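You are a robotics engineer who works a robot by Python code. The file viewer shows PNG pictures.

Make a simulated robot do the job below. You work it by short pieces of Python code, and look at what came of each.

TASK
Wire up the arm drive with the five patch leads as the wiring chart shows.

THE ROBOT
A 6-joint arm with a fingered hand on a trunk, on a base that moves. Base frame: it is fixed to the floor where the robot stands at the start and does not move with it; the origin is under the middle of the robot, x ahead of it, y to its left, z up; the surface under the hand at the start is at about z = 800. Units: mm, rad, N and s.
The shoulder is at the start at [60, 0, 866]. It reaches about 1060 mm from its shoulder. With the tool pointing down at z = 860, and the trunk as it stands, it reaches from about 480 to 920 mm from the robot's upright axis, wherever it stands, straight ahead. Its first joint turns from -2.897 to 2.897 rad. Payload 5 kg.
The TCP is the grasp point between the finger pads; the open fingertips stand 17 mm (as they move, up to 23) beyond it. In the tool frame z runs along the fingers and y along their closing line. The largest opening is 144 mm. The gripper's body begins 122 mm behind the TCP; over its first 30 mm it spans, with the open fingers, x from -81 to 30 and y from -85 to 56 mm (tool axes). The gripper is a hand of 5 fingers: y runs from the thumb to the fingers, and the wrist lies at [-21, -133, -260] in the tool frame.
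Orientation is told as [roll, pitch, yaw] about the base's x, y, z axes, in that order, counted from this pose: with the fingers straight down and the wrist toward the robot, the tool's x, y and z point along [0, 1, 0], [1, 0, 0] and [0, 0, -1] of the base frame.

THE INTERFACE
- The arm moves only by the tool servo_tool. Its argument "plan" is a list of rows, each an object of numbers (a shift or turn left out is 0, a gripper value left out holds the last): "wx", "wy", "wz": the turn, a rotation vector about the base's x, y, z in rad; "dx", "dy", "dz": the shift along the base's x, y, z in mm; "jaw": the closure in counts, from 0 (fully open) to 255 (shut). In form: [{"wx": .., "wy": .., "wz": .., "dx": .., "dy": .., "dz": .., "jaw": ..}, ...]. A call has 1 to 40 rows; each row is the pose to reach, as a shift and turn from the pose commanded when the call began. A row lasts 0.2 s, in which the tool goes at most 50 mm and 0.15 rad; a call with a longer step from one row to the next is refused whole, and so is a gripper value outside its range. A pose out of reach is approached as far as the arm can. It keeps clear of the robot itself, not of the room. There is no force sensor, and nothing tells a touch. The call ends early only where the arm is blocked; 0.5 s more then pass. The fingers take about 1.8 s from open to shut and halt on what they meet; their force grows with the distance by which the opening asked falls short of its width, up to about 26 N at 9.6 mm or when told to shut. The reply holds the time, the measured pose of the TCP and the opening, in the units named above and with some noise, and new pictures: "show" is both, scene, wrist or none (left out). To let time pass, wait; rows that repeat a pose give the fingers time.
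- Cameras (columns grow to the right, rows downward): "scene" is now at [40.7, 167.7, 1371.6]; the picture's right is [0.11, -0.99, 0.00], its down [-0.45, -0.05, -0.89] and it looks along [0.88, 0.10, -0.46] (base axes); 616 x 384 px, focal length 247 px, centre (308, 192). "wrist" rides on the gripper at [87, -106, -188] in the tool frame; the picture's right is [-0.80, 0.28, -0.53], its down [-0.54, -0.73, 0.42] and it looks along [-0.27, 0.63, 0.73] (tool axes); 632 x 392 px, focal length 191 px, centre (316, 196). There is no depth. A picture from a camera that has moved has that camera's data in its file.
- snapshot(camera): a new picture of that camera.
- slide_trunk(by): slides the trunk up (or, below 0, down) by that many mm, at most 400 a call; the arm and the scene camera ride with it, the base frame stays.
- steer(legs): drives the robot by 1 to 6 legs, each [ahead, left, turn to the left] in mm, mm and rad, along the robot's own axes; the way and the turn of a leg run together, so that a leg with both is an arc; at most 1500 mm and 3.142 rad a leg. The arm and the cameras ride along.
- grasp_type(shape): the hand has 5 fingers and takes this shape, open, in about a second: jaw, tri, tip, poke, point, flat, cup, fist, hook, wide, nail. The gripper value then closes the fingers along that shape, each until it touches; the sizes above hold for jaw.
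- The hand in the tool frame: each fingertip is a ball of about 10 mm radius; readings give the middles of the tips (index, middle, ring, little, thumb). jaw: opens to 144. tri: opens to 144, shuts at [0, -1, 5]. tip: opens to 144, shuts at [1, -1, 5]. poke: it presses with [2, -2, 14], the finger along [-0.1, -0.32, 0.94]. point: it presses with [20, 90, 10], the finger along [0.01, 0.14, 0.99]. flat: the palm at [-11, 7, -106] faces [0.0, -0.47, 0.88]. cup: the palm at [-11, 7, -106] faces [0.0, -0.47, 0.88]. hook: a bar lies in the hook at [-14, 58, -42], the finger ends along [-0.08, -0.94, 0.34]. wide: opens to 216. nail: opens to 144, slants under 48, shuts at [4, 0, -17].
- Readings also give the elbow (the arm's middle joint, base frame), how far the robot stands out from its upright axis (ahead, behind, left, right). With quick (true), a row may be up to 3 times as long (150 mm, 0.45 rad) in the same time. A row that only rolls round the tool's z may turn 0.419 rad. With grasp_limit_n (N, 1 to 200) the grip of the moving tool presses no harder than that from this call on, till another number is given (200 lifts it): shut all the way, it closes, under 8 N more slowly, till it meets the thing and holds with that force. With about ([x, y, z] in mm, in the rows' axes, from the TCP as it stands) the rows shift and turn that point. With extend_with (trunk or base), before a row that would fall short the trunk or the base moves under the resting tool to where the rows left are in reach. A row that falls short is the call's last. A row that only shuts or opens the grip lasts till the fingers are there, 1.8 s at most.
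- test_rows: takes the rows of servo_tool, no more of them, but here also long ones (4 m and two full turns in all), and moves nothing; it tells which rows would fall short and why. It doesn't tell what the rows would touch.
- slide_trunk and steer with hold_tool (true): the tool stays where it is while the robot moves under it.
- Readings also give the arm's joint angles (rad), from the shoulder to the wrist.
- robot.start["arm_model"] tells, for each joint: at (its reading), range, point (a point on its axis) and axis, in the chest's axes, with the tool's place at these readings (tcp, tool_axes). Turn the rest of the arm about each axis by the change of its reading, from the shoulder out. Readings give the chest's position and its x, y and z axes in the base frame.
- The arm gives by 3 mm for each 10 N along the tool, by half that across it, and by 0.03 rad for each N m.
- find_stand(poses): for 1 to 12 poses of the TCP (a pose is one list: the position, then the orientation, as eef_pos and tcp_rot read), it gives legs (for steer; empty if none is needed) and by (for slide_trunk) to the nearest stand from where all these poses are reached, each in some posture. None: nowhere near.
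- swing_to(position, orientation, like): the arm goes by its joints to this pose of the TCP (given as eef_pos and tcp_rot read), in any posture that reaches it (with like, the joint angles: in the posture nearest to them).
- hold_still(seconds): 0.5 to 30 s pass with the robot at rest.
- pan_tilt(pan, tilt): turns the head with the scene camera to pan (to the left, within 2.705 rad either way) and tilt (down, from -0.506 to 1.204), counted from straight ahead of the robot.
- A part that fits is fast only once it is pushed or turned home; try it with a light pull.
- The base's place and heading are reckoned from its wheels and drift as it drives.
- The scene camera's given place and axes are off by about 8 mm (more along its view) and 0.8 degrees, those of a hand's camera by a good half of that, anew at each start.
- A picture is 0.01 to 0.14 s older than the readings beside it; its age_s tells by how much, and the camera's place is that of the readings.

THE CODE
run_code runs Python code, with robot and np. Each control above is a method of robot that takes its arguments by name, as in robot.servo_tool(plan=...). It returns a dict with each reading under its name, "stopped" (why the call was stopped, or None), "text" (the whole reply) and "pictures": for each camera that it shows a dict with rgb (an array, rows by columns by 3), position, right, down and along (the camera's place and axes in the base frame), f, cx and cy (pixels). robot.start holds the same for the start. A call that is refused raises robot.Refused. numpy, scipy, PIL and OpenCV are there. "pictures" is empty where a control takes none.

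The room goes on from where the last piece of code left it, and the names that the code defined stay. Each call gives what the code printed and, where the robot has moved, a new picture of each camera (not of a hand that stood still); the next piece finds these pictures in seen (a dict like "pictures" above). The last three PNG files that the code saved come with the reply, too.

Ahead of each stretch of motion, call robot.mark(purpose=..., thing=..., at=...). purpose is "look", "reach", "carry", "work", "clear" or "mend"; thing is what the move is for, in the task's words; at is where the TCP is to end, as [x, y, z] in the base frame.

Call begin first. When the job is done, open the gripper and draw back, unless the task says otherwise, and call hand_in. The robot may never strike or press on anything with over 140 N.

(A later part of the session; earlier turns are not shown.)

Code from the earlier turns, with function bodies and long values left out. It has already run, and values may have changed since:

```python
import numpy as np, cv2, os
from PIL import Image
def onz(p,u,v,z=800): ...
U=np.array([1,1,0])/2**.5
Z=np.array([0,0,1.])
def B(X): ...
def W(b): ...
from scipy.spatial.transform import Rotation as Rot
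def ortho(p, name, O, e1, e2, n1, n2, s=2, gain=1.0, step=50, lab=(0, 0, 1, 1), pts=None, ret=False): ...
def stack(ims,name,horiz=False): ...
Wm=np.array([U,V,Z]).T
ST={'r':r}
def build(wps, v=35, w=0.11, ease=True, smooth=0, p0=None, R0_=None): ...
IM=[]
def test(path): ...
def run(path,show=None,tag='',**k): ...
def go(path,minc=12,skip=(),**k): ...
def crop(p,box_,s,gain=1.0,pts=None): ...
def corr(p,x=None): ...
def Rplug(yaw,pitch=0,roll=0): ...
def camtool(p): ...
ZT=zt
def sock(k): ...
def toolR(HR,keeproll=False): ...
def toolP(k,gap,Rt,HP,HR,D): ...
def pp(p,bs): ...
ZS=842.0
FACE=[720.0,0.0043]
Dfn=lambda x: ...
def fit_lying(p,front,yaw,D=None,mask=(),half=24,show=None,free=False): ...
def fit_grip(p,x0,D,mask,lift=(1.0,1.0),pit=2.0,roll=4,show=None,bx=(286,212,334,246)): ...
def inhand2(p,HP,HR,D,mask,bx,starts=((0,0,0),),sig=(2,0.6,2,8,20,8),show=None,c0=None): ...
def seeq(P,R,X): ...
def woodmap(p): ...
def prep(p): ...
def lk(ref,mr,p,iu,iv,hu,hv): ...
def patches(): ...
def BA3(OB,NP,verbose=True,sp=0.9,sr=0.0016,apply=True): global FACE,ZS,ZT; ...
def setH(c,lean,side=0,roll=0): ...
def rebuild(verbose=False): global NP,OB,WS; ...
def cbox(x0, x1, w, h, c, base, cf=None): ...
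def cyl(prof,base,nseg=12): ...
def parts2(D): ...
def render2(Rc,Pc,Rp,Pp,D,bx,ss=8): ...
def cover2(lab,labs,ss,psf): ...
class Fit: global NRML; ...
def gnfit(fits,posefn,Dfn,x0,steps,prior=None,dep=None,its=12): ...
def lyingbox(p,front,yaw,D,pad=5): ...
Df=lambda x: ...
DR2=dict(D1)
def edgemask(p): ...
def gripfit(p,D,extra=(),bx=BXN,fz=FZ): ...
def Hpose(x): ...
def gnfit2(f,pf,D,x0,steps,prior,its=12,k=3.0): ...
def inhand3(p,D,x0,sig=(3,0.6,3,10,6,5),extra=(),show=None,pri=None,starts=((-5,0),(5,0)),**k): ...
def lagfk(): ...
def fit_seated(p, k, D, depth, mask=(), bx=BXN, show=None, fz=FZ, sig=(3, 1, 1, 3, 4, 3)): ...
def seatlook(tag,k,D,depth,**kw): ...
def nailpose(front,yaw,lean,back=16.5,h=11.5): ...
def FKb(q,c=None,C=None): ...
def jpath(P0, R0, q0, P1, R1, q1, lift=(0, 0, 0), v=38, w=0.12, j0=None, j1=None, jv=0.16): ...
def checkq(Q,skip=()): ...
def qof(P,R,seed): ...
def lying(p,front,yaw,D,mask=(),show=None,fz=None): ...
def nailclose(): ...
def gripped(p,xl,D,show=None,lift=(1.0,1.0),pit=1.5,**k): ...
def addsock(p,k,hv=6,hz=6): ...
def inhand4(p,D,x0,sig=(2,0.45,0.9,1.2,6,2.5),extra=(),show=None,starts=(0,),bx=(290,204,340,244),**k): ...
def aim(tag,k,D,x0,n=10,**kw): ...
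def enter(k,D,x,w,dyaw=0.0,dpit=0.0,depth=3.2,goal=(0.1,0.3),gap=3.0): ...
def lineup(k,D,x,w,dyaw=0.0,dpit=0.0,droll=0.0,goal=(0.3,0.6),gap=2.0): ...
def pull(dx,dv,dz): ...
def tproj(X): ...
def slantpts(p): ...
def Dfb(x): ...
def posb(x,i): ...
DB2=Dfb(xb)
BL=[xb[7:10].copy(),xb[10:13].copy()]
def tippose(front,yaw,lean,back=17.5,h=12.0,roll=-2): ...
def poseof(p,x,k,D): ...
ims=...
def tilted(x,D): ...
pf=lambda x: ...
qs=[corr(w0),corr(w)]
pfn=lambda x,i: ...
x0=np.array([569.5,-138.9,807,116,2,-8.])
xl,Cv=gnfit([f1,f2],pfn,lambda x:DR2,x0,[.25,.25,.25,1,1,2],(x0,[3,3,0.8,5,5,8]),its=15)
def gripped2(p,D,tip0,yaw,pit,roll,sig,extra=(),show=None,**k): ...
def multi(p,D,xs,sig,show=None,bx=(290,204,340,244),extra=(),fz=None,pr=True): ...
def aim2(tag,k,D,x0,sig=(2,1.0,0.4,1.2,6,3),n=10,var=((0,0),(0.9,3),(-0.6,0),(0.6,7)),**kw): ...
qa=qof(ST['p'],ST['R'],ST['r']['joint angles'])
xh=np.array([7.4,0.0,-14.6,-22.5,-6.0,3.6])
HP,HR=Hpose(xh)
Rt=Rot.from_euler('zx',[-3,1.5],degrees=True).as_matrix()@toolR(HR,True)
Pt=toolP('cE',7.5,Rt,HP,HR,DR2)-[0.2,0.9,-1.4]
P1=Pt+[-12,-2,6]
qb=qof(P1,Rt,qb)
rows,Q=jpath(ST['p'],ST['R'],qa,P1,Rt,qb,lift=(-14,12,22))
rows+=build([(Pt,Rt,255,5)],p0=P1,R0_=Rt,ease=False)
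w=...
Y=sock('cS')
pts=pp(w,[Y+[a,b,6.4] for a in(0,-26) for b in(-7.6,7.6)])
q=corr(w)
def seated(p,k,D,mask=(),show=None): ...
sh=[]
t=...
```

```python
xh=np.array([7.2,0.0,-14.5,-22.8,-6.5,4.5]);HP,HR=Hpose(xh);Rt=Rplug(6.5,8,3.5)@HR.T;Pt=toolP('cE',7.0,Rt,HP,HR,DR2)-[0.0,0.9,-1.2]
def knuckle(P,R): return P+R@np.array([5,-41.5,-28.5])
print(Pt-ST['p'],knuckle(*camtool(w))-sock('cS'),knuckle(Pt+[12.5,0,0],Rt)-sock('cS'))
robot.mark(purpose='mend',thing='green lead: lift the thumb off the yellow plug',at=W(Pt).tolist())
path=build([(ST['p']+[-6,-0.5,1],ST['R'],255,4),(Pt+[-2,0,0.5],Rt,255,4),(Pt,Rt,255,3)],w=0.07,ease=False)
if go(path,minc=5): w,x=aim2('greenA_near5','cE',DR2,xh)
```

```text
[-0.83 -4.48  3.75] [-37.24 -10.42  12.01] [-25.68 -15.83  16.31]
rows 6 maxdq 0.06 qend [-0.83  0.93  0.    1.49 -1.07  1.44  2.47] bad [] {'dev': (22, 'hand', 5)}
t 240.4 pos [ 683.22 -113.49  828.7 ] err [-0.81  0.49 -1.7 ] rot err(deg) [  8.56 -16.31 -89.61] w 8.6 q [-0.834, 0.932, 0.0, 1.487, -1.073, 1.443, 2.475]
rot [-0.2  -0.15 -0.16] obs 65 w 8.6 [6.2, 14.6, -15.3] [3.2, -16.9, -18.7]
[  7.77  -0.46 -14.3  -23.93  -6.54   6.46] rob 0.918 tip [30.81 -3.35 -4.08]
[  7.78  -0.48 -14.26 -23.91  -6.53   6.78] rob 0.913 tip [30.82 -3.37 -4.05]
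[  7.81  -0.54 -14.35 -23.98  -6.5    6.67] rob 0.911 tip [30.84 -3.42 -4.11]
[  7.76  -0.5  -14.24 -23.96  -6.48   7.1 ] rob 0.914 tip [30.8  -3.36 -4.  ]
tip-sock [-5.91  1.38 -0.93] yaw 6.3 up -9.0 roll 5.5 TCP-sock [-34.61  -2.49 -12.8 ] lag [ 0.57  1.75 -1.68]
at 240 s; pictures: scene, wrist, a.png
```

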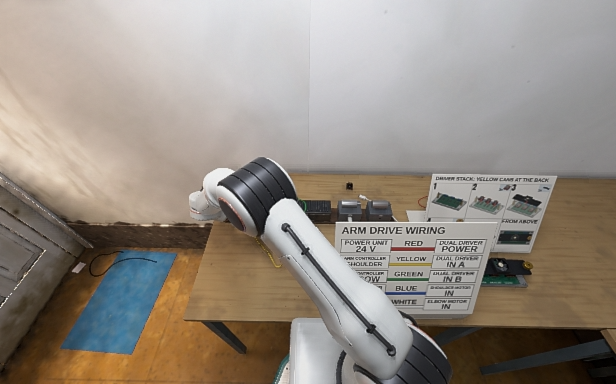

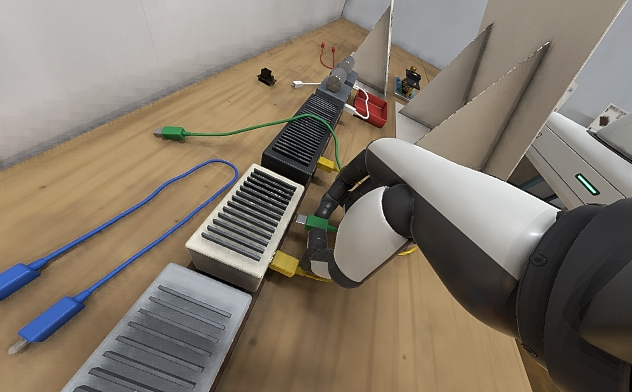

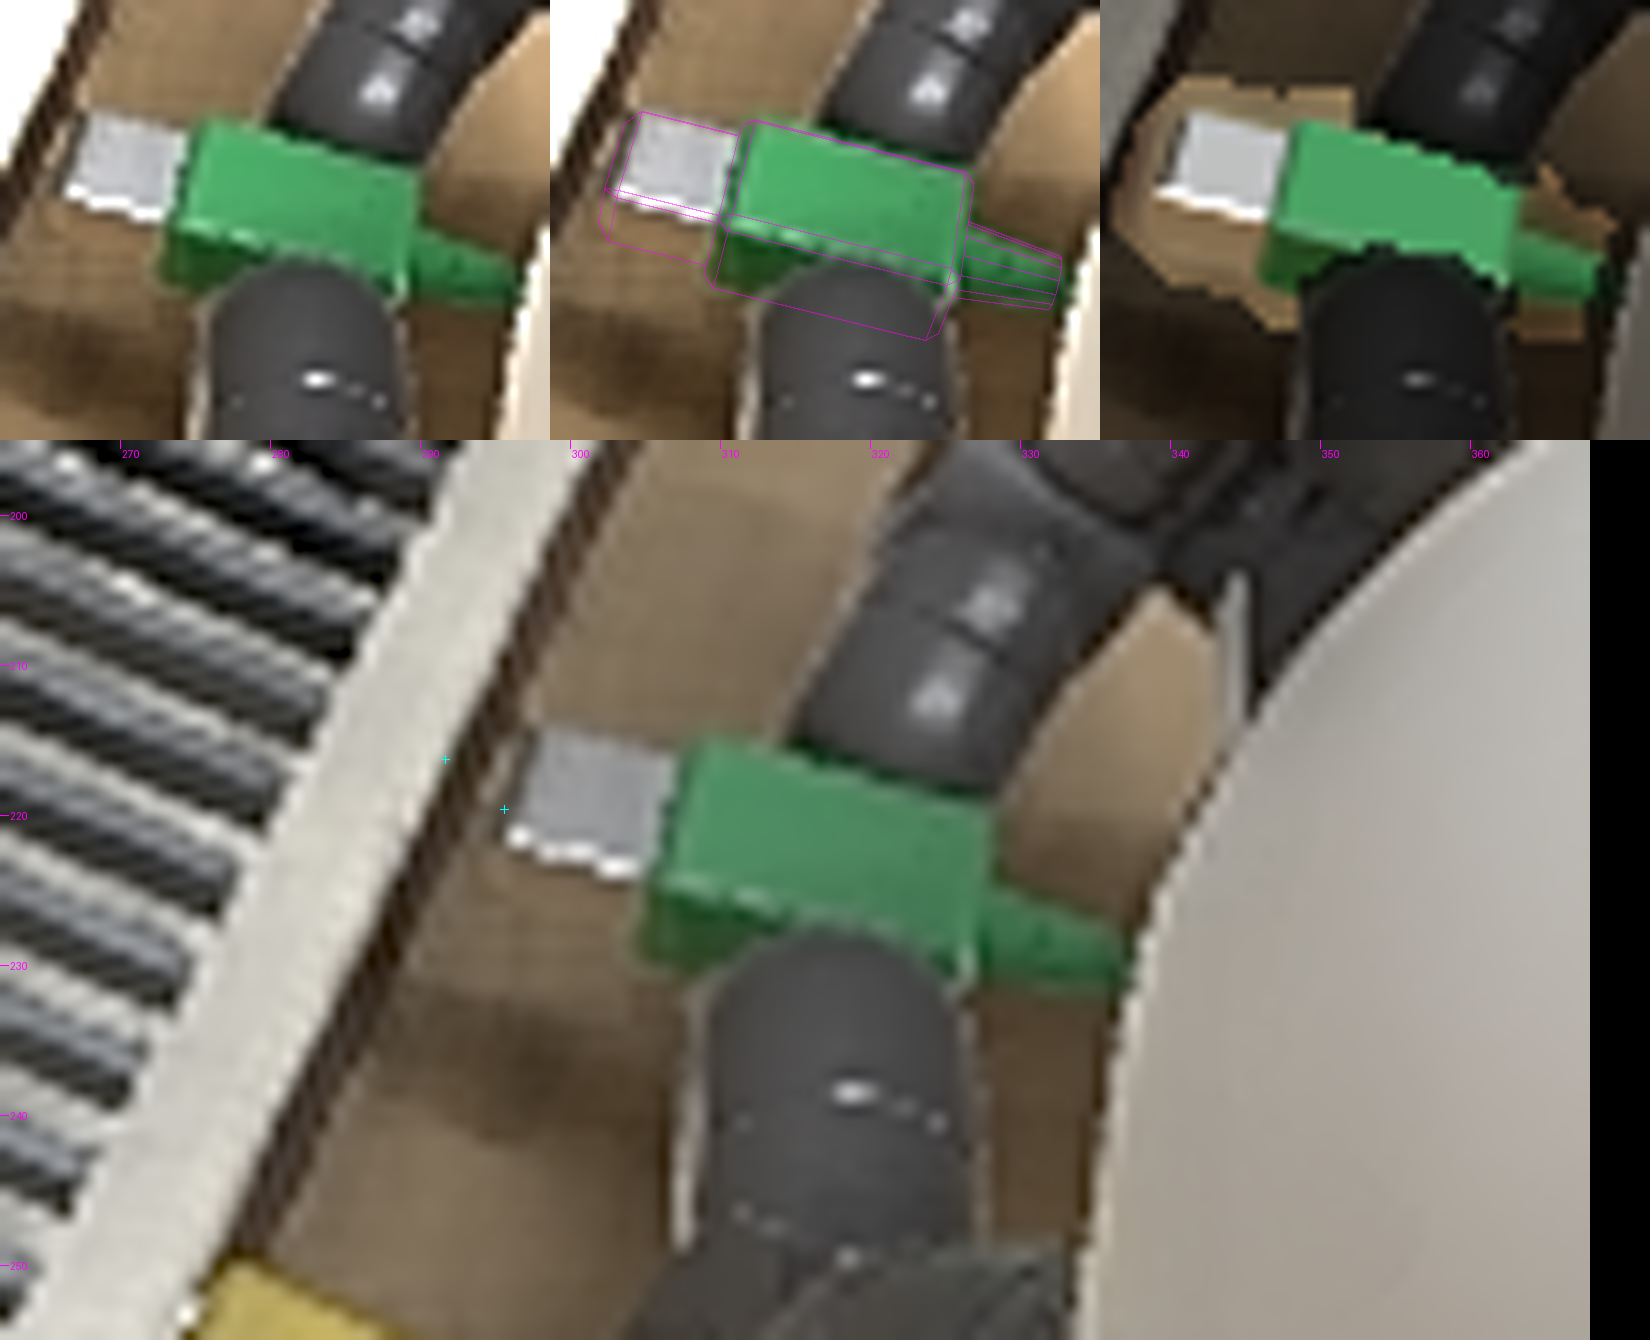

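```python
robot.mark(purpose='work',thing='green lead into ARM CONTROLLER ELBOW',at=W(sock('cE')+[-17,0,-14]).tolist())
xh=np.array([7.85,-0.6,-14.6,-23.4,-6.8,5.5]);print(poseof(w,xh,'cE',DR2))
lineup('cE',DR2,xh,w,dyaw=1.2,dpit=-1.0,droll=-1.0,goal=(0.3,0.7),gap=1.5)
w,x=aim2('greenA_near6','cE',DR2,xh,sig=(2,1,0.2,0.6,6,3),var=((0,0),(0.5,2)))
```

```text
tip-sock [-5.91  1.59 -0.43] yaw 6.6 up -8.5 roll 4.3 TCP-sock [-34.61  -2.49 -12.8 ] lag [ 0.57  1.75 -1.68]
t 241.4 pos [ 687.4  -115.68  832.1 ] err [-0.92  0.38 -0.02] rot err(deg) [  7.5  -17.78 -89.54] w 8.6 q [-0.827, 0.935, 0.0, 1.475, -1.086, 1.461, 2.433]
rot [-0.11 -0.24 -0.35] obs 57 w 8.6 [6.2, 14.6, -15.3] [3.2, -16.9, -18.7]
[  7.84  -0.52 -14.57 -23.76  -6.35   5.33] rob 0.911 tip [30.92 -3.32 -4.41]
[  7.81  -0.5  -14.56 -23.7   -6.39   5.7 ] rob 0.911 tip [30.89 -3.32 -4.43]
tip-sock [-2.17 -1.2   1.1 ] yaw 7.0 up -9.8 roll 3.7 TCP-sock [-30.96  -5.68 -10.57] lag [-0.08  0.63 -1.15]
at 241 s; pictures: scene, wrist, a.png
```

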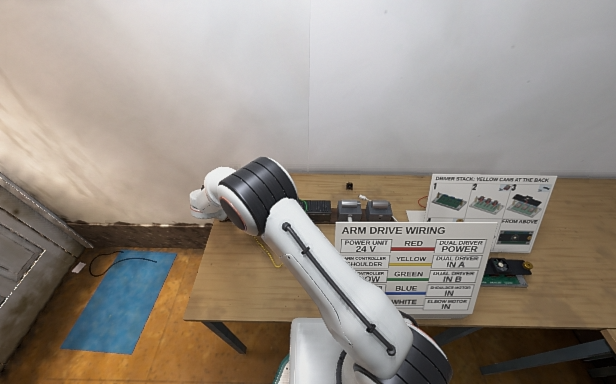

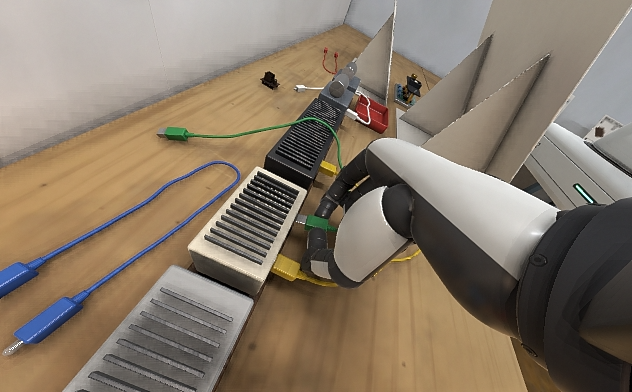

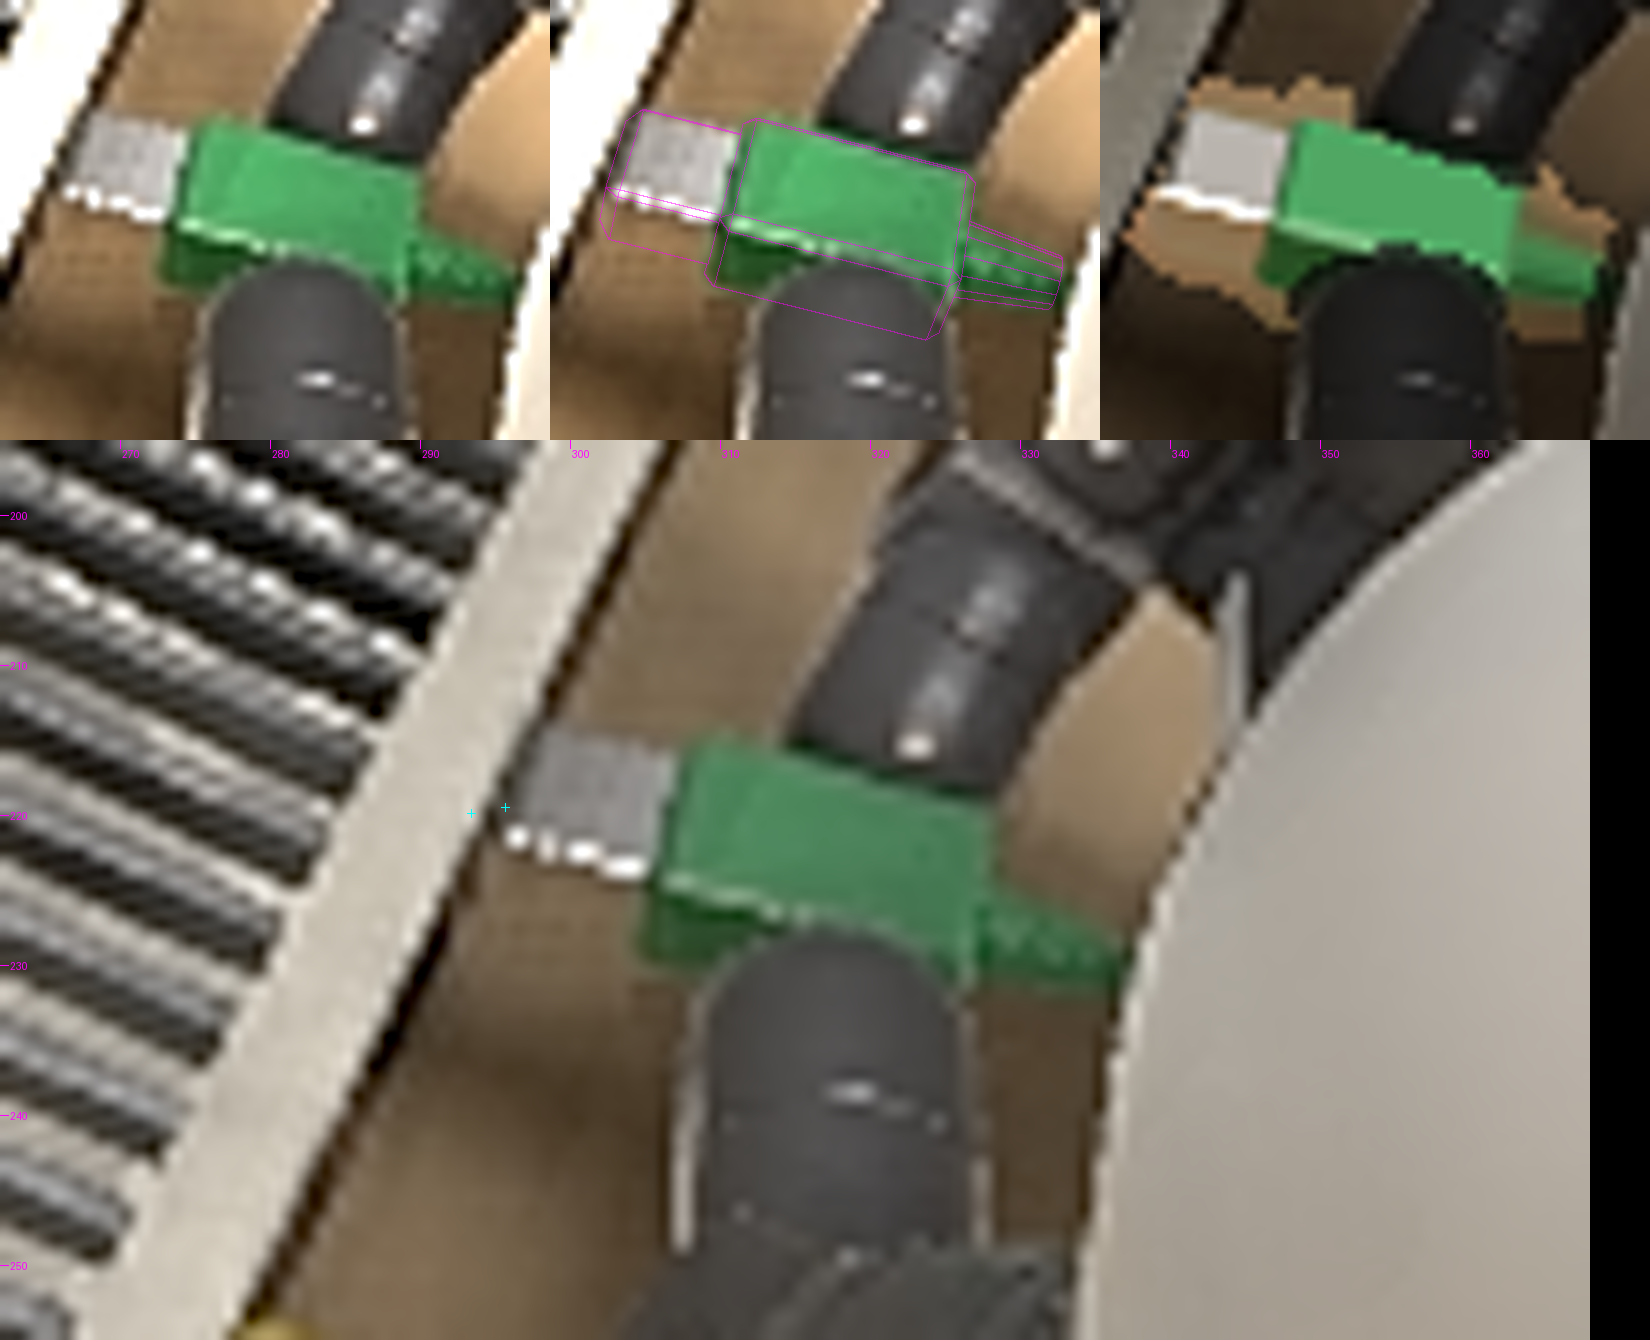

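```python
p=ST['p'].copy();run([(p+d,ST['R'],255) for d in np.array([[0.5,0.9,-0.3],[1.3,1.0,-0.3],[2.6,1.0,-0.3],[4.0,1.1,-0.4],[5.6,1.2,-0.5]])])
w,x=aim2('greenA_in3','cE',DR2,xh,sig=(2,1,0.2,1.5,6,3),var=((0,0),(0.5,2)))
```

```text
t 242.9 pos [ 691.85 -114.9   832.4 ] err [-2.07 -0.04  0.78] rot err(deg) [  7.61 -17.68 -89.1 ] w 8.6 q [-0.824, 0.942, 0.0, 1.463, -1.091, 1.463, 2.423]
rot [-0.18 -0.22  0.08] obs 61 w 8.6 [4.2, 14.3, -14.8] [1.1, -17.3, -18.4]
[  6.84  -0.52 -14.55 -23.48  -7.56   5.94] rob 0.681 tip [29.91 -3.86 -4.53]
[  6.84  -0.46 -14.55 -23.54  -7.67   6.2 ] rob 0.680 tip [29.89 -3.84 -4.5 ]
tip-sock [1.18 0.94 0.81] yaw 8.8 up -9.7 roll 4.3 TCP-sock [-26.58  -4.25 -10.65] lag [-1.29  0.87 -0.74]
at 243 s; pictures: scene, wrist, a.png
```

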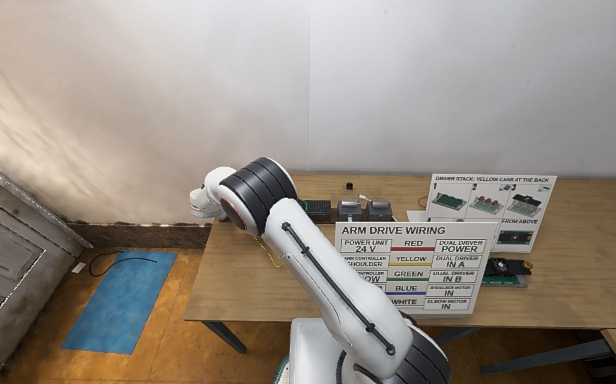

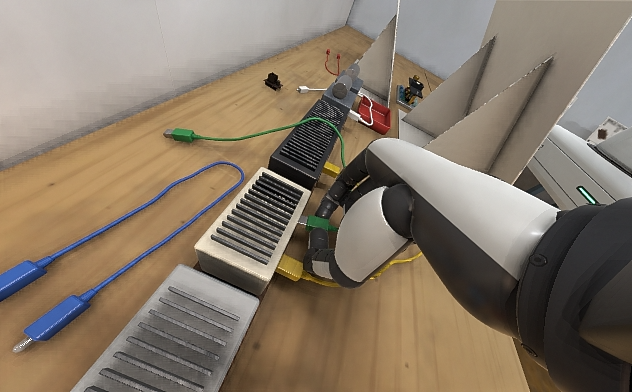

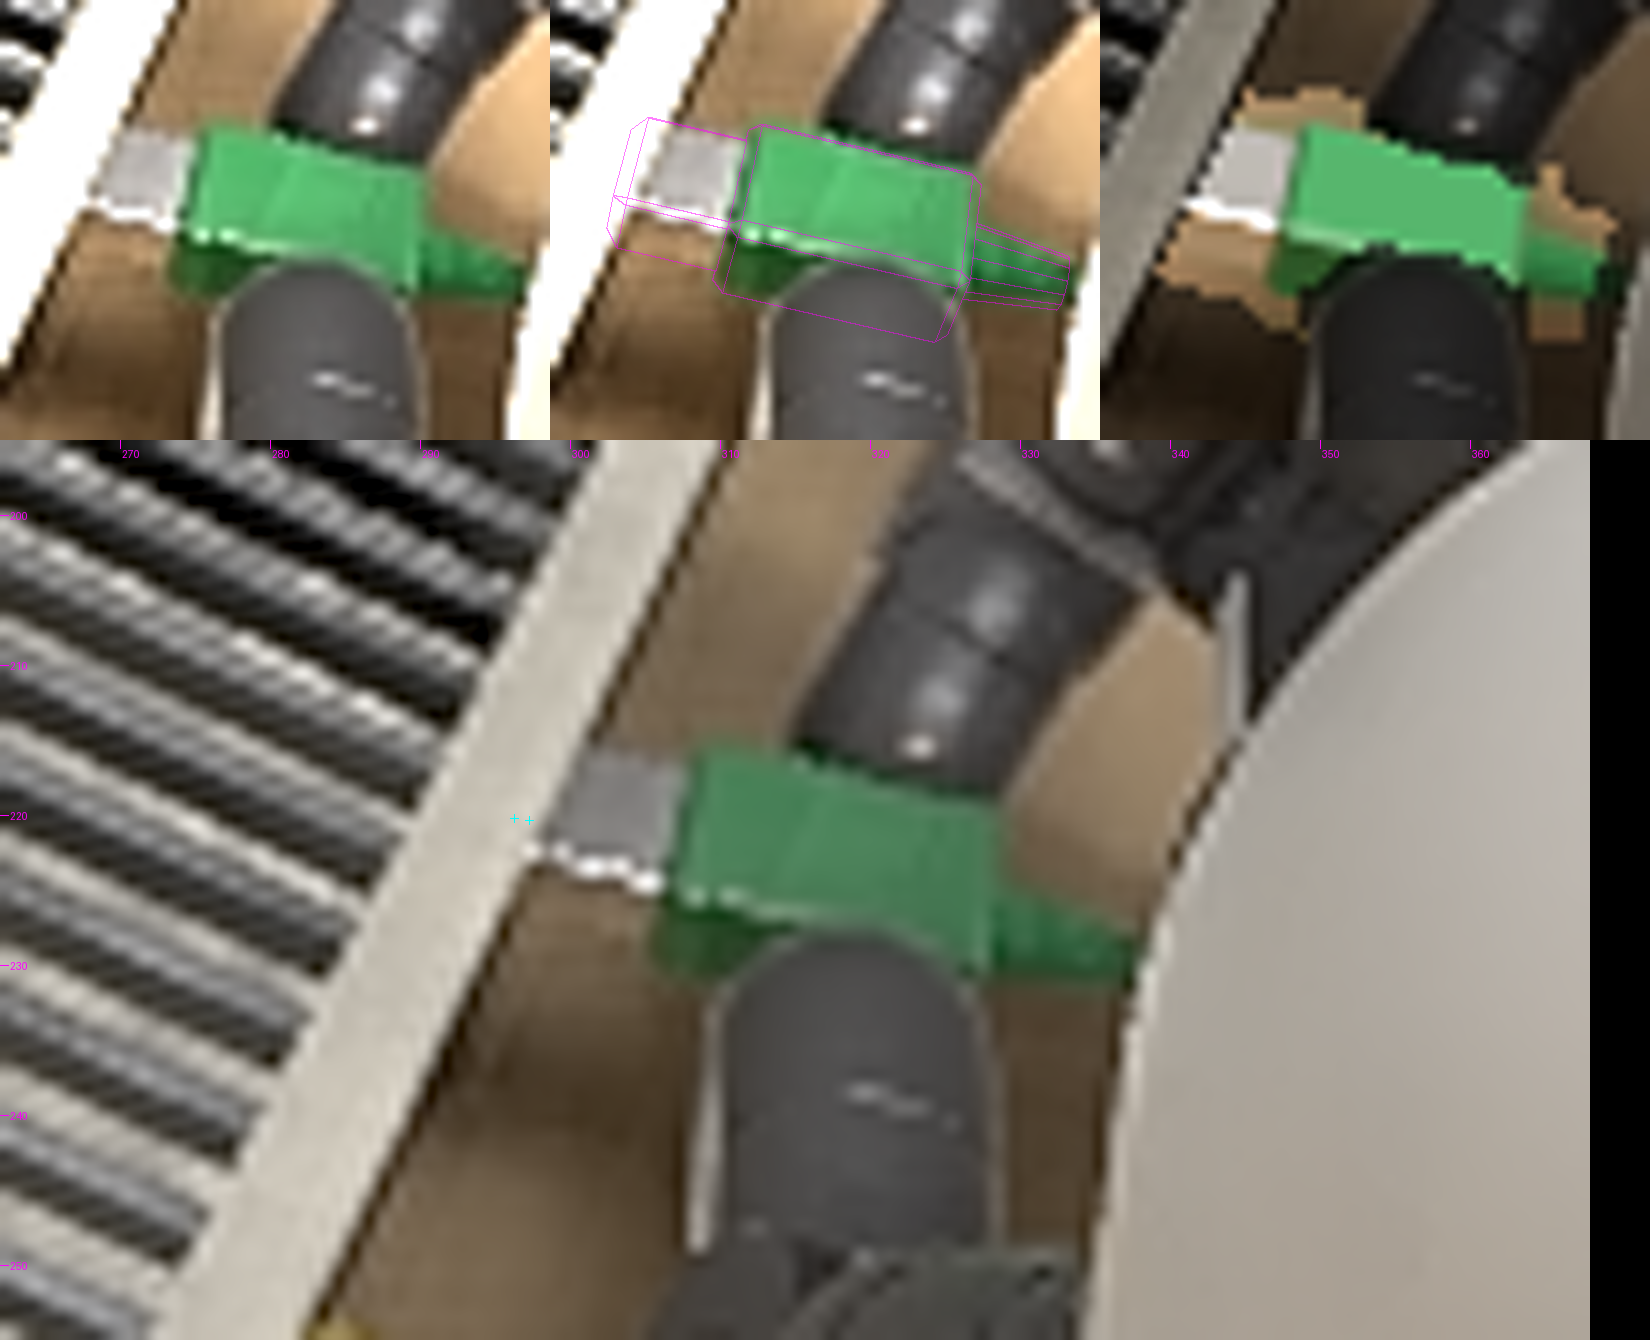

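```python
def work(steps,tipw):
    # steps: (du,dv,dz,dyaw,dpitch_down,droll) about the point tipw, from the present command
    p=ST['p'].copy();R=ST['R'].copy();tp,_=camtool(IM[-1]);o=tp-tipw;rows=[]
    for s_ in steps:
        dR=Rot.from_euler('zyx',s_[3:],degrees=True).as_matrix();rows.append((p+np.array(s_[:3])+dR@o-o,dR@R,255))
    return run(rows)
work([(0,-0.5,-0.5,0,0,-1.2),(0.1,-1.0,-1.0,-0.5,0,-2.4),(0.3,-1.3,-1.4,-1,0,-3.2)],sock('cE')+[1,0.5,0.5])
w,x=aim2('greenA_in4','cE',DR2,x,sig=(2,1,0.2,1.5,6,3),var=((0,0),(0.5,2)))
```

```text
t 244.1 pos [ 691.08 -117.09  831.1 ] err [-3.06 -0.8   0.63] rot err(deg) [  7.62 -22.22 -88.14] w 7.8 q [-0.831, 0.979, 0.0, 1.414, -1.122, 1.539, 2.393]
rot [ 0.45 -0.12  0.13] obs 50 w 7.8 [7.4, 14.5, -14.8] [0.4, -16.3, -17.7]
[  7.32  -0.92 -14.49 -24.11 -10.5    7.63] rob 0.777 tip [30.08 -5.54 -4.3 ]
[  7.32  -0.96 -14.49 -24.1  -10.83   8.54] rob 0.766 tip [30.07 -5.72 -4.31]
tip-sock [ 1.02  1.07 -0.1 ] yaw 10.5 up -10.9 roll 4.7 TCP-sock [-27.03  -6.01 -10.96] lag [-1.97  0.54  0.1 ]
at 244 s; pictures: scene, wrist, a.png
```

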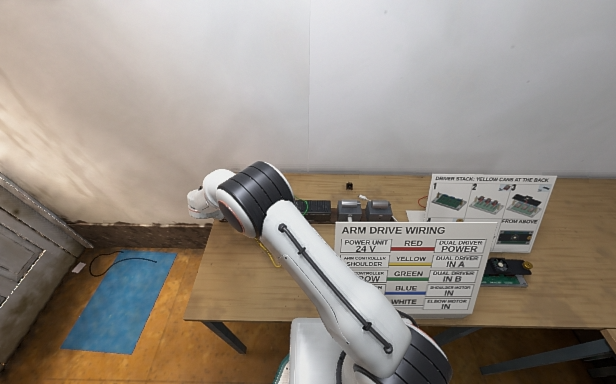

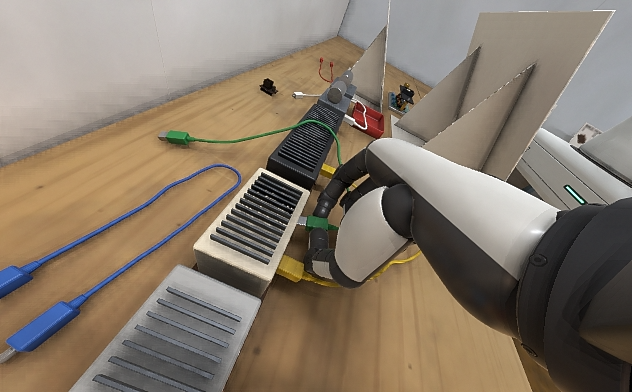

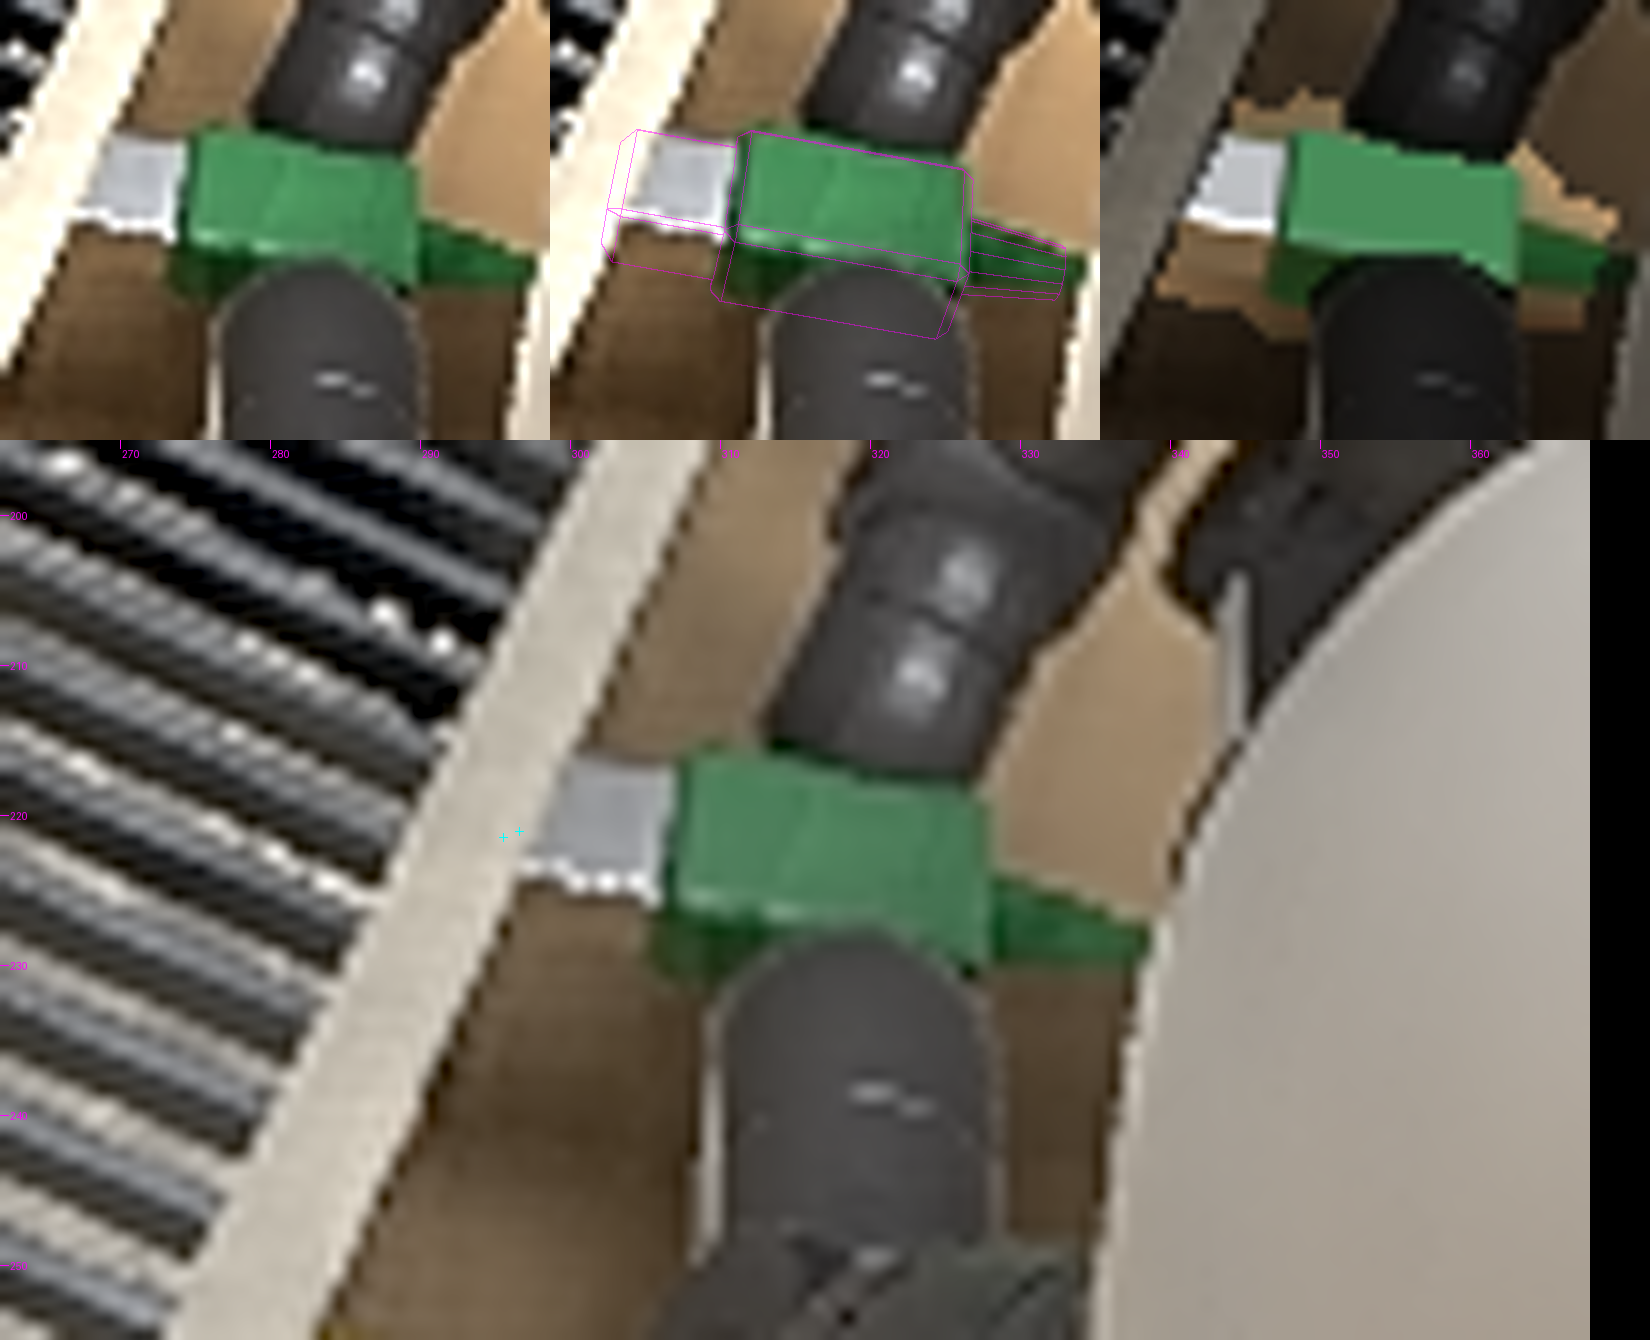

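```python
print(knuckle(*camtool(IM[-1]))-sock('cS'),knuckle(*camtool(IM[-2]))-sock('cS'))
tags=['greenA_near','greenA_near3','green_drag','green_drag2','greenA_hover2','greenA_down2','greenA_lift2']
V=[[p for p in IM if p['tag']==t][0] for t in tags];Ds=dict(DR2);Ds['nl']=1.0;Ds['nf']=0.3;Ds['bl']=9.0;F=[]
for p in V:
    c=np.array(pp(p,[sock('cS')+[a,b,d] for a in(0,-34) for b in(-8,8) for d in(-7,7)]));bx=(max(int(c[:,0].min())-3,0),max(int(c[:,1].min())-3,0),min(int(c[:,0].max())+4,632),min(int(c[:,1].max())+4,392))
    F.append(Fit(p['rgb'],bx,edgemask(p),1.0,8,(0.35,0.2)))
qs=[corr(p) for p in V]
pfn=lambda x,i:(qs[i]['Rb'],qs[i]['Pb'],Rplug(x[4],x[3],x[5]),sock('cS')+x[:3])
def Dfy(x): D=dict(Ds);D.update(L=round(float(x[6]),4),W=round(float(x[7]),4),H=round(float(x[8]),4));return D
x0=np.r_[np.zeros(6),26,15.3,12.9]
xy,Cv=gnfit(F,pfn,Dfy,x0,[.25,.25,.25,1,1,2,.25,.25,.25],(x0,[3,3,3,5,5,8,1,1,1]),its=12);print(xy,np.sqrt(np.diag(Cv)),[round(f.rob,2) for f in F])
ims=[f.show(pfn(xy,i),Dfy(xy),6 if i in(2,3) else 11) for i,f in enumerate(F)];stack([ims[i] for i in (1,3,4,5,6)],'a.png')
```

```text
[-29.85 -15.92  13.7 ] [-30.16 -15.35  15.97]
Traceback (most recent call last):
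  File "code225", line 6, in <module>
    c=np.array(pp(p,[sock('cS')+[a,b,d] for a in(0,-34) for b in(-8,8) for d in(-7,7)]));bx=(max(int(c[:,0].min())-3,0),max(int(c[:,1].min())-3,0),min(int(c[:,0].max())+4,632),min(int(c[:,1].max())+4,392))
               ~~^^^^^^^^^^^^^^^^^^^^^^^^^^^^^^^^^^^^^^^^^^^^^^^^^^^^^^^^^^^^^^^^^^^^^^
  File "code57", line 14, in pp
    def pp(p,bs): q=corr(p);return [proj(q,W(b)) for b in bs]
                                           ~^^^
  File "code4", line 7, in W
    def W(b): return b[0]*U+b[1]*V+b[2]*Z
                            ~~~~^~
TypeError: can't multiply sequence by non-int of type 'numpy.float64'
at 244 s; pictures: none, as the robot has not moved
```

```python
VW=V;V=Wm[:,1].copy();print(U,V,Z,Wm)
FF=[]
for p in VW:
    c=np.array(pp(p,[sock('cS')+[a,b,d] for a in(0,-34) for b in(-8,8) for d in(-7,7)]));bx=(max(int(c[:,0].min())-3,0),max(int(c[:,1].min())-3,0),min(int(c[:,0].max())+4,632),min(int(c[:,1].max())+4,392))
    FF.append(Fit(p['rgb'],bx,edgemask(p),1.0,8,(0.35,0.2)))
qs=[corr(p) for p in VW]
pfn=lambda x,i:(qs[i]['Rb'],qs[i]['Pb'],Rplug(x[4],x[3],x[5]),sock('cS')+x[:3])
def Dfy(x): D=dict(Ds);D.update(L=round(float(x[6]),4),W=round(float(x[7]),4),H=round(float(x[8]),4));return D
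x0=np.r_[np.zeros(6),26,15.3,12.9]
xy,Cv=gnfit(FF,pfn,Dfy,x0,[.25,.25,.25,1,1,2,.25,.25,.25],(x0,[3,3,3,5,5,8,1,1,1]),its=12);print(xy,np.sqrt(np.diag(Cv)),[round(f.rob,2) for f in FF])
ims=[f.show(pfn(xy,i),Dfy(xy),6 if i in(2,3) else 11) for i,f in enumerate(FF)];stack([ims[i] for i in (1,3,4,5,6)],'a.png')
```

```text
[0.71 0.71 0.  ] [-0.71  0.71  0.  ] [0. 0. 1.] [[ 0.71 -0.71  0.  ]
 [ 0.71  0.71  0.  ]
 [ 0.    0.    1.  ]]
[-1.64  0.31  1.59 -1.84  1.76  2.55 24.88 15.38 12.98] [0.04 0.02 0.06 0.18 0.07 0.18 0.05 0.03 0.09] [np.float64(1.11), np.float64(1.42), np.float64(1.51), np.float64(1.44), np.float64(1.54), np.float64(1.53), np.float64(1.47)]
at 244 s; pictures: a.png
```

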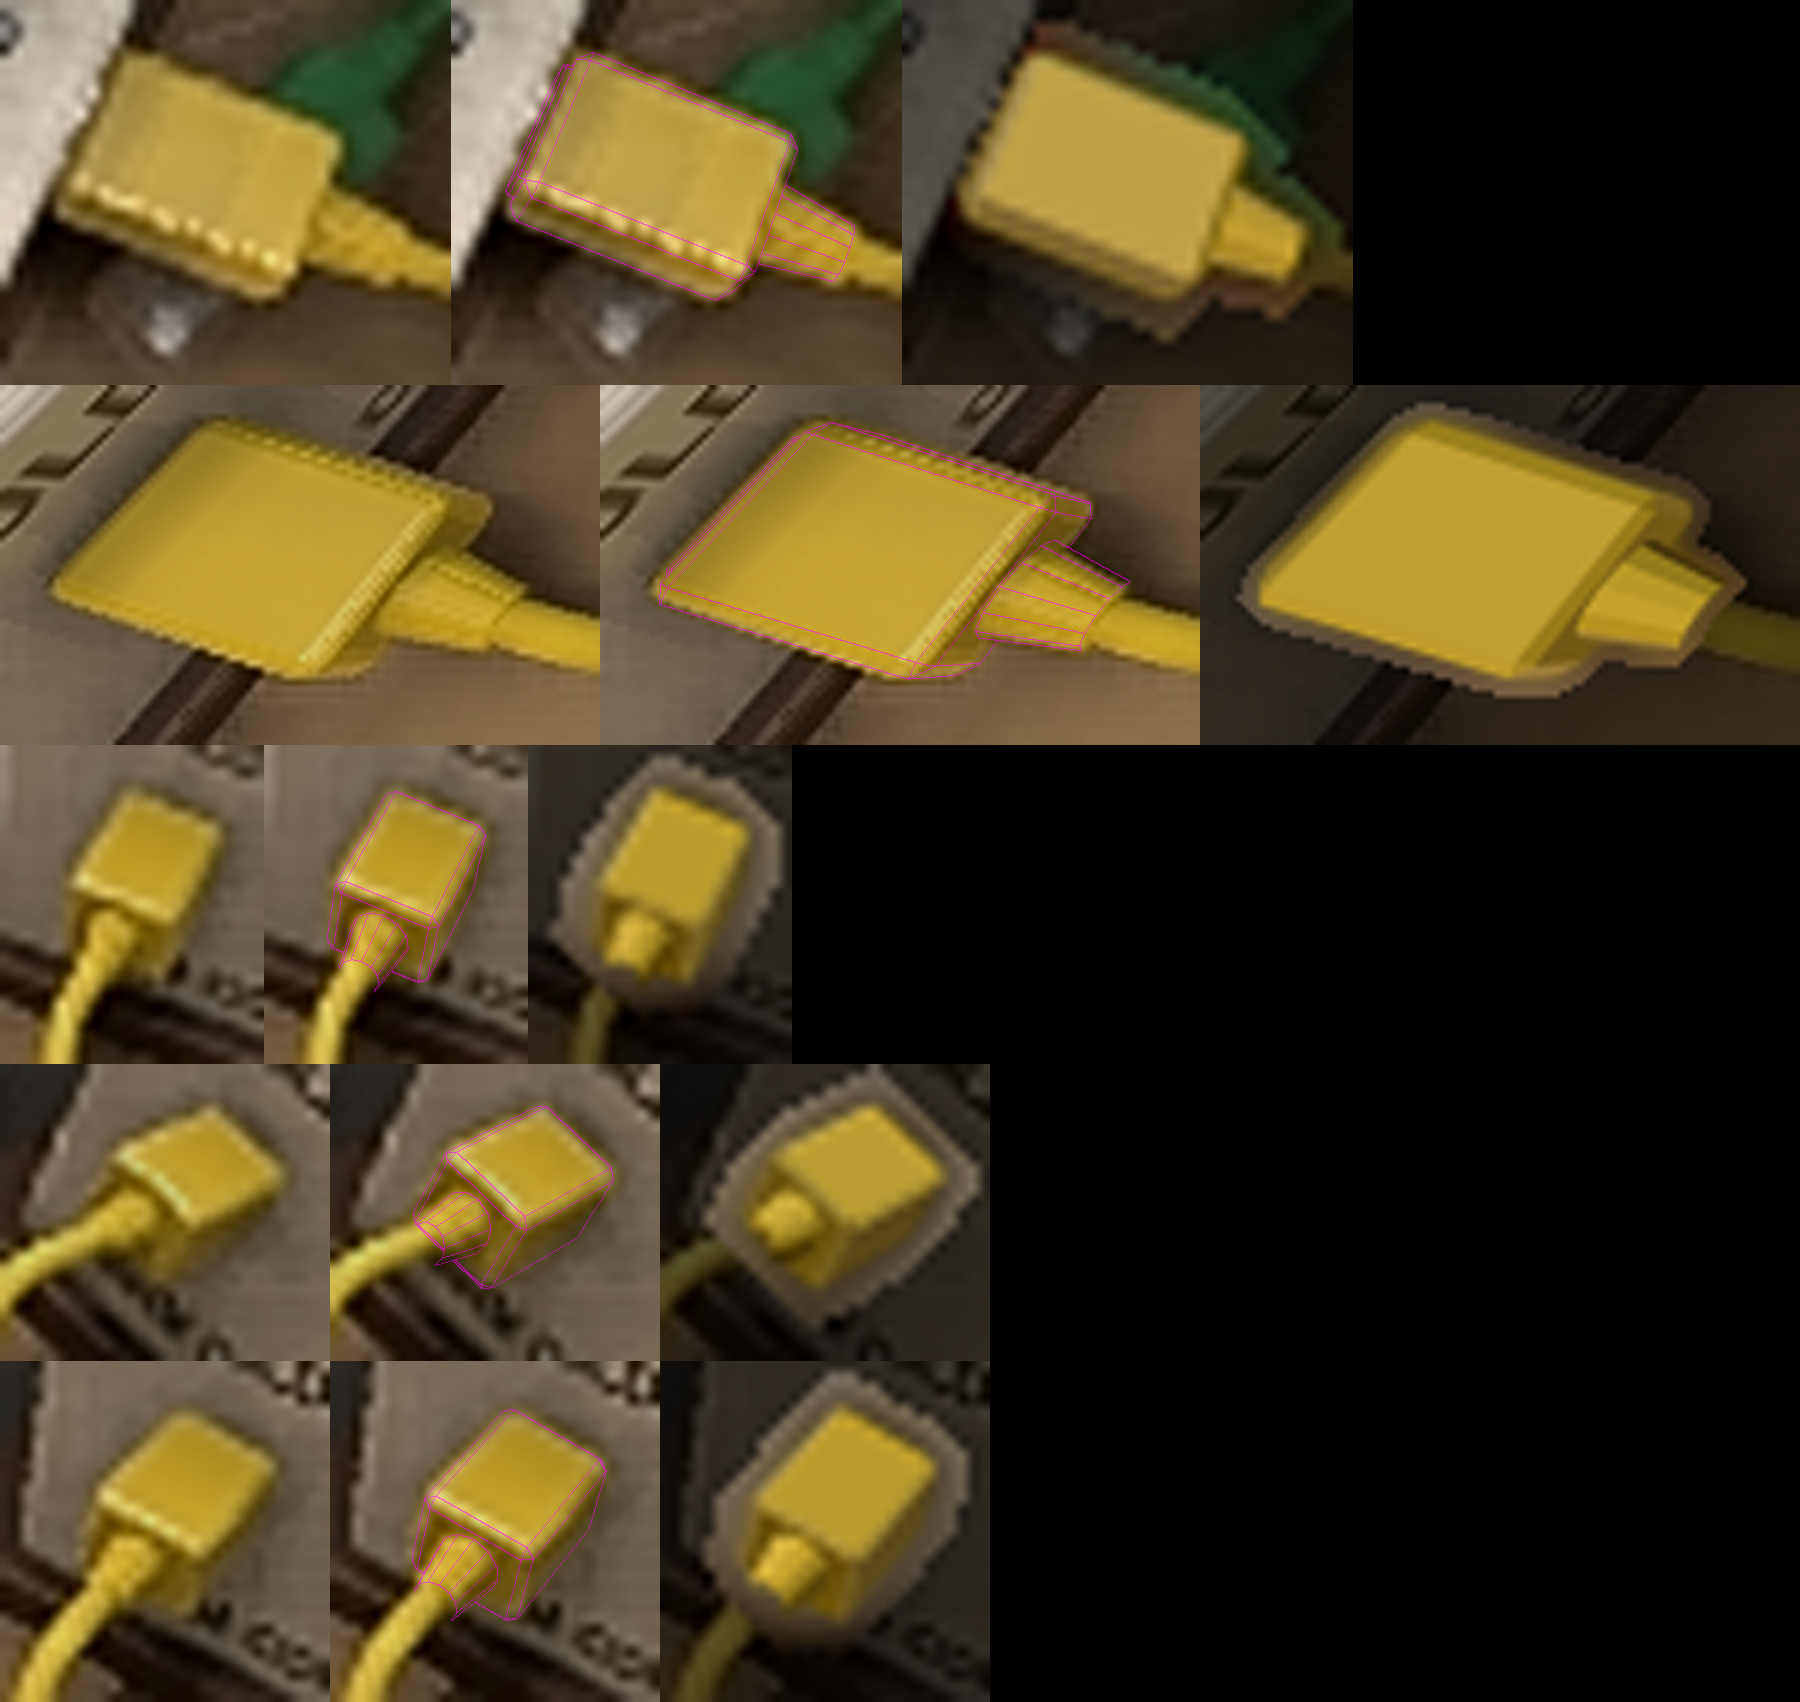

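```python
for sub in ([0,1,2,3,4,5,6],[2,3,4,5,6],[0,1,4,5,6],[0,1,2,3]):
    pfs=lambda x,i:pfn(x,sub[i]);x0=np.array([-0.5,0.3,1.0,-1.8,1.7,2.5])
    xs_,Cv=gnfit([FF[i] for i in sub],pfs,lambda x:Ds,x0,[.25,.25,.25,1,1,2],(x0,[3,3,3,5,5,8]),its=10)
    print(sub,xs_,'rear',xs_[:3]-26*Rplug(xs_[4],xs_[3],xs_[5])[:,0],[round(FF[i].rob,2) for i in sub])
ims=[]
for t in ('yellow15','green_drag','green_drag2','greenA_hover2','greenA_lift2'):
    p=[p for p in IM if p['tag']==t][0];d=corr(p)['Pb']-sock('cE');print(t,np.round(d),'elev %.0f'%np.degrees(np.arctan2(d[2],-d[0])))
    a=ortho(p,None,sock('cE')+[0,12,12],[-FACE[1],-1,0],[0,0,-1],24,24,14,ret=True);g=a.mean(2)
    prof=g[:,126:210].mean(1);ph=g[140:196].mean(0)
    def edges(pr):
        bg=np.median(np.r_[pr[:30],pr[-30:]]);lo=np.median(pr[140:196]);m=(bg+lo)/2;i=np.nonzero(pr<m)[0];i=i[(i>30)&(i<306)];return 12-i.min()/14,12-(i.max()+1)/14
    print('  z edges %.2f %.2f'%edges(prof),' v edges %.2f %.2f'%edges(ph));ims.append(Image.fromarray(np.clip(a*1.3,0,255).astype(np.uint8)))
stack(ims,'a.png',horiz=True)
```

```text
[0, 1, 2, 3, 4, 5, 6] [-0.97  0.28  1.06 -1.11  1.79  2.28] rear [-26.95  -0.53   0.56] [np.float64(1.15), np.float64(1.44), np.float64(1.52), np.float64(1.46), np.float64(1.56), np.float64(1.55), np.float64(1.53)]
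[2, 3, 4, 5, 6] [-0.85  0.29  1.06 -1.82  1.62  2.02] rear [-26.83  -0.44   0.24] [np.float64(1.52), np.float64(1.46), np.float64(1.64), np.float64(1.55), np.float64(1.55)]
[0, 1, 4, 5, 6] [-0.78  0.28  0.95  0.04  1.67  4.82] rear [-26.77  -0.48   0.97] [np.float64(1.1), np.float64(1.41), np.float64(1.57), np.float64(1.54), np.float64(1.46)]
[0, 1, 2, 3] [-0.94  0.31  1.09 -1.34  1.96  2.47] rear [-26.92  -0.57   0.48] [np.float64(1.15), np.float64(1.44), np.float64(1.51), np.float64(1.46)]
yellow15 [-113.   89.  199.] elev 60
  z edges 4.71 -4.71  v edges 6.86 -6.86
green_drag [-81.  73. 185.] elev 66
  z edges 4.43 -5.14  v edges 6.86 -6.93
green_drag2 [-92.  30. 185.] elev 64
  z edges 4.71 -4.93  v edges 6.86 -6.93
greenA_hover2 [-270.  -13.  212.] elev 38
  z edges 4.64 -4.50  v edges 6.71 -6.64
greenA_lift2 [-243.  -29.  189.] elev 38
  z edges 4.71 -4.64  v edges 6.79 -6.64
at 244 s; pictures: a.png
```

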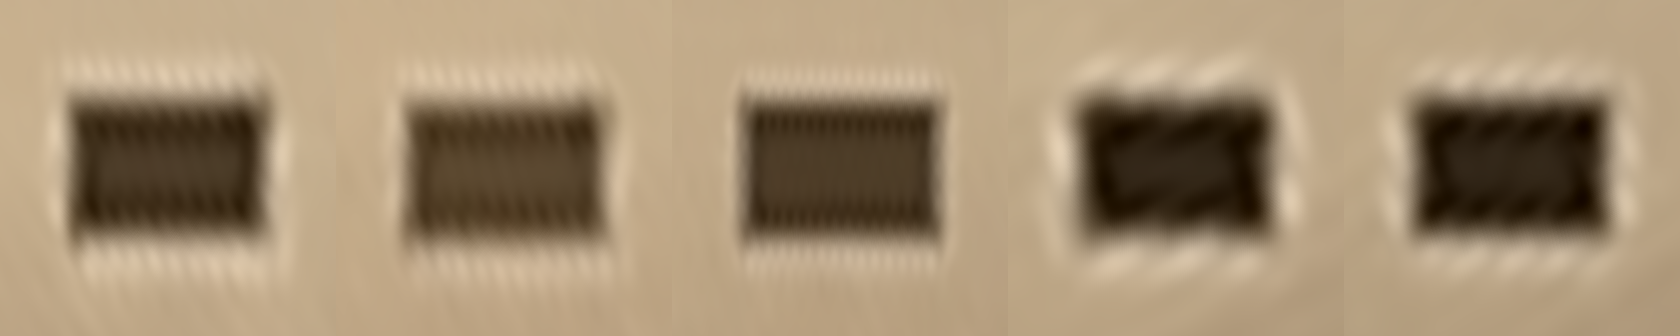

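```python
def multiview(tags,front,yaw,D,masks={},sig=(3,3,3,3,5,5)):
    ps=[[p for p in IM if p['tag']==t][-1] for t in tags];fs=[Fit(p['rgb'],lyingbox(p,front,yaw,D),masks.get(t,()),1.0,8,(0.35,0.2)) for p,t in zip(ps,tags)];qq=[corr(p) for p in ps]
    pf=lambda x,i:(qq[i]['Rb'],qq[i]['Pb'],Rplug(x[4],x[3],x[5]),x[:3]);x0=np.r_[front[:2],ZT+D['H']/2,0,yaw,0]
    x,Cv=gnfit(fs,pf,lambda x:D,x0,[.25,.25,.25,1,1,2],(x0,sig),its=12);print(x,'dz %.2f'%(x[2]-x0[2]),np.sqrt(np.diag(Cv))[2],[round(f.rob,2) for f in fs],[np.round(q['Pb']-x[:3]).tolist() for q in qq]);return x
multiview(['yellowA_near3','yellowA_pull','yellowB_near','pre_release','greenA_hover'],(912.2,-203.6),60.8,DR2)
multiview(['yellowA_near3','yellowA_pull','yellowB_near','pre_release','greenA_hover'],(953.2,-228.1),60.5,DR2)
multiview(['yellowB_near','pre_release','greenA_hover','greenA_near3'],BL[0],BL[0][2],DB2)
print(ZT,ZS)
```

```text
[ 912.23 -203.64  805.75    0.59   60.26    1.98] dz -0.44 0.06369091573420081 [np.float64(1.22), np.float64(1.11), np.float64(1.17), np.float64(1.2), np.float64(0.79)] [[-237.0, 106.0, 234.0], [-211.0, 107.0, 230.0], [-199.0, 275.0, 228.0], [-185.0, 272.0, 228.0], [-98.0, 83.0, 260.0]]
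[ 953.57 -228.55  805.47    0.68   60.41    2.12] dz -0.72 0.07380677084355809 [np.float64(1.08), np.float64(1.03), np.float64(1.01), np.float64(1.06), np.float64(1.13)] [[-279.0, 131.0, 234.0], [-252.0, 132.0, 230.0], [-240.0, 300.0, 229.0], [-226.0, 297.0, 228.0], [-140.0, 108.0, 261.0]]
[901.02  45.1  806.04   0.07  80.32  -3.17] dz 1.06 0.04484616920888589 [np.float64(1.3), np.float64(1.21), np.float64(0.99), np.float64(1.12)] [[-188.0, 26.0, 228.0], [-174.0, 23.0, 228.0], [-87.0, -166.0, 260.0], [-183.0, -47.0, 267.0]]
799.7534779088821 841.5334259333214
at 244 s; pictures: none, as the robot has not moved
```

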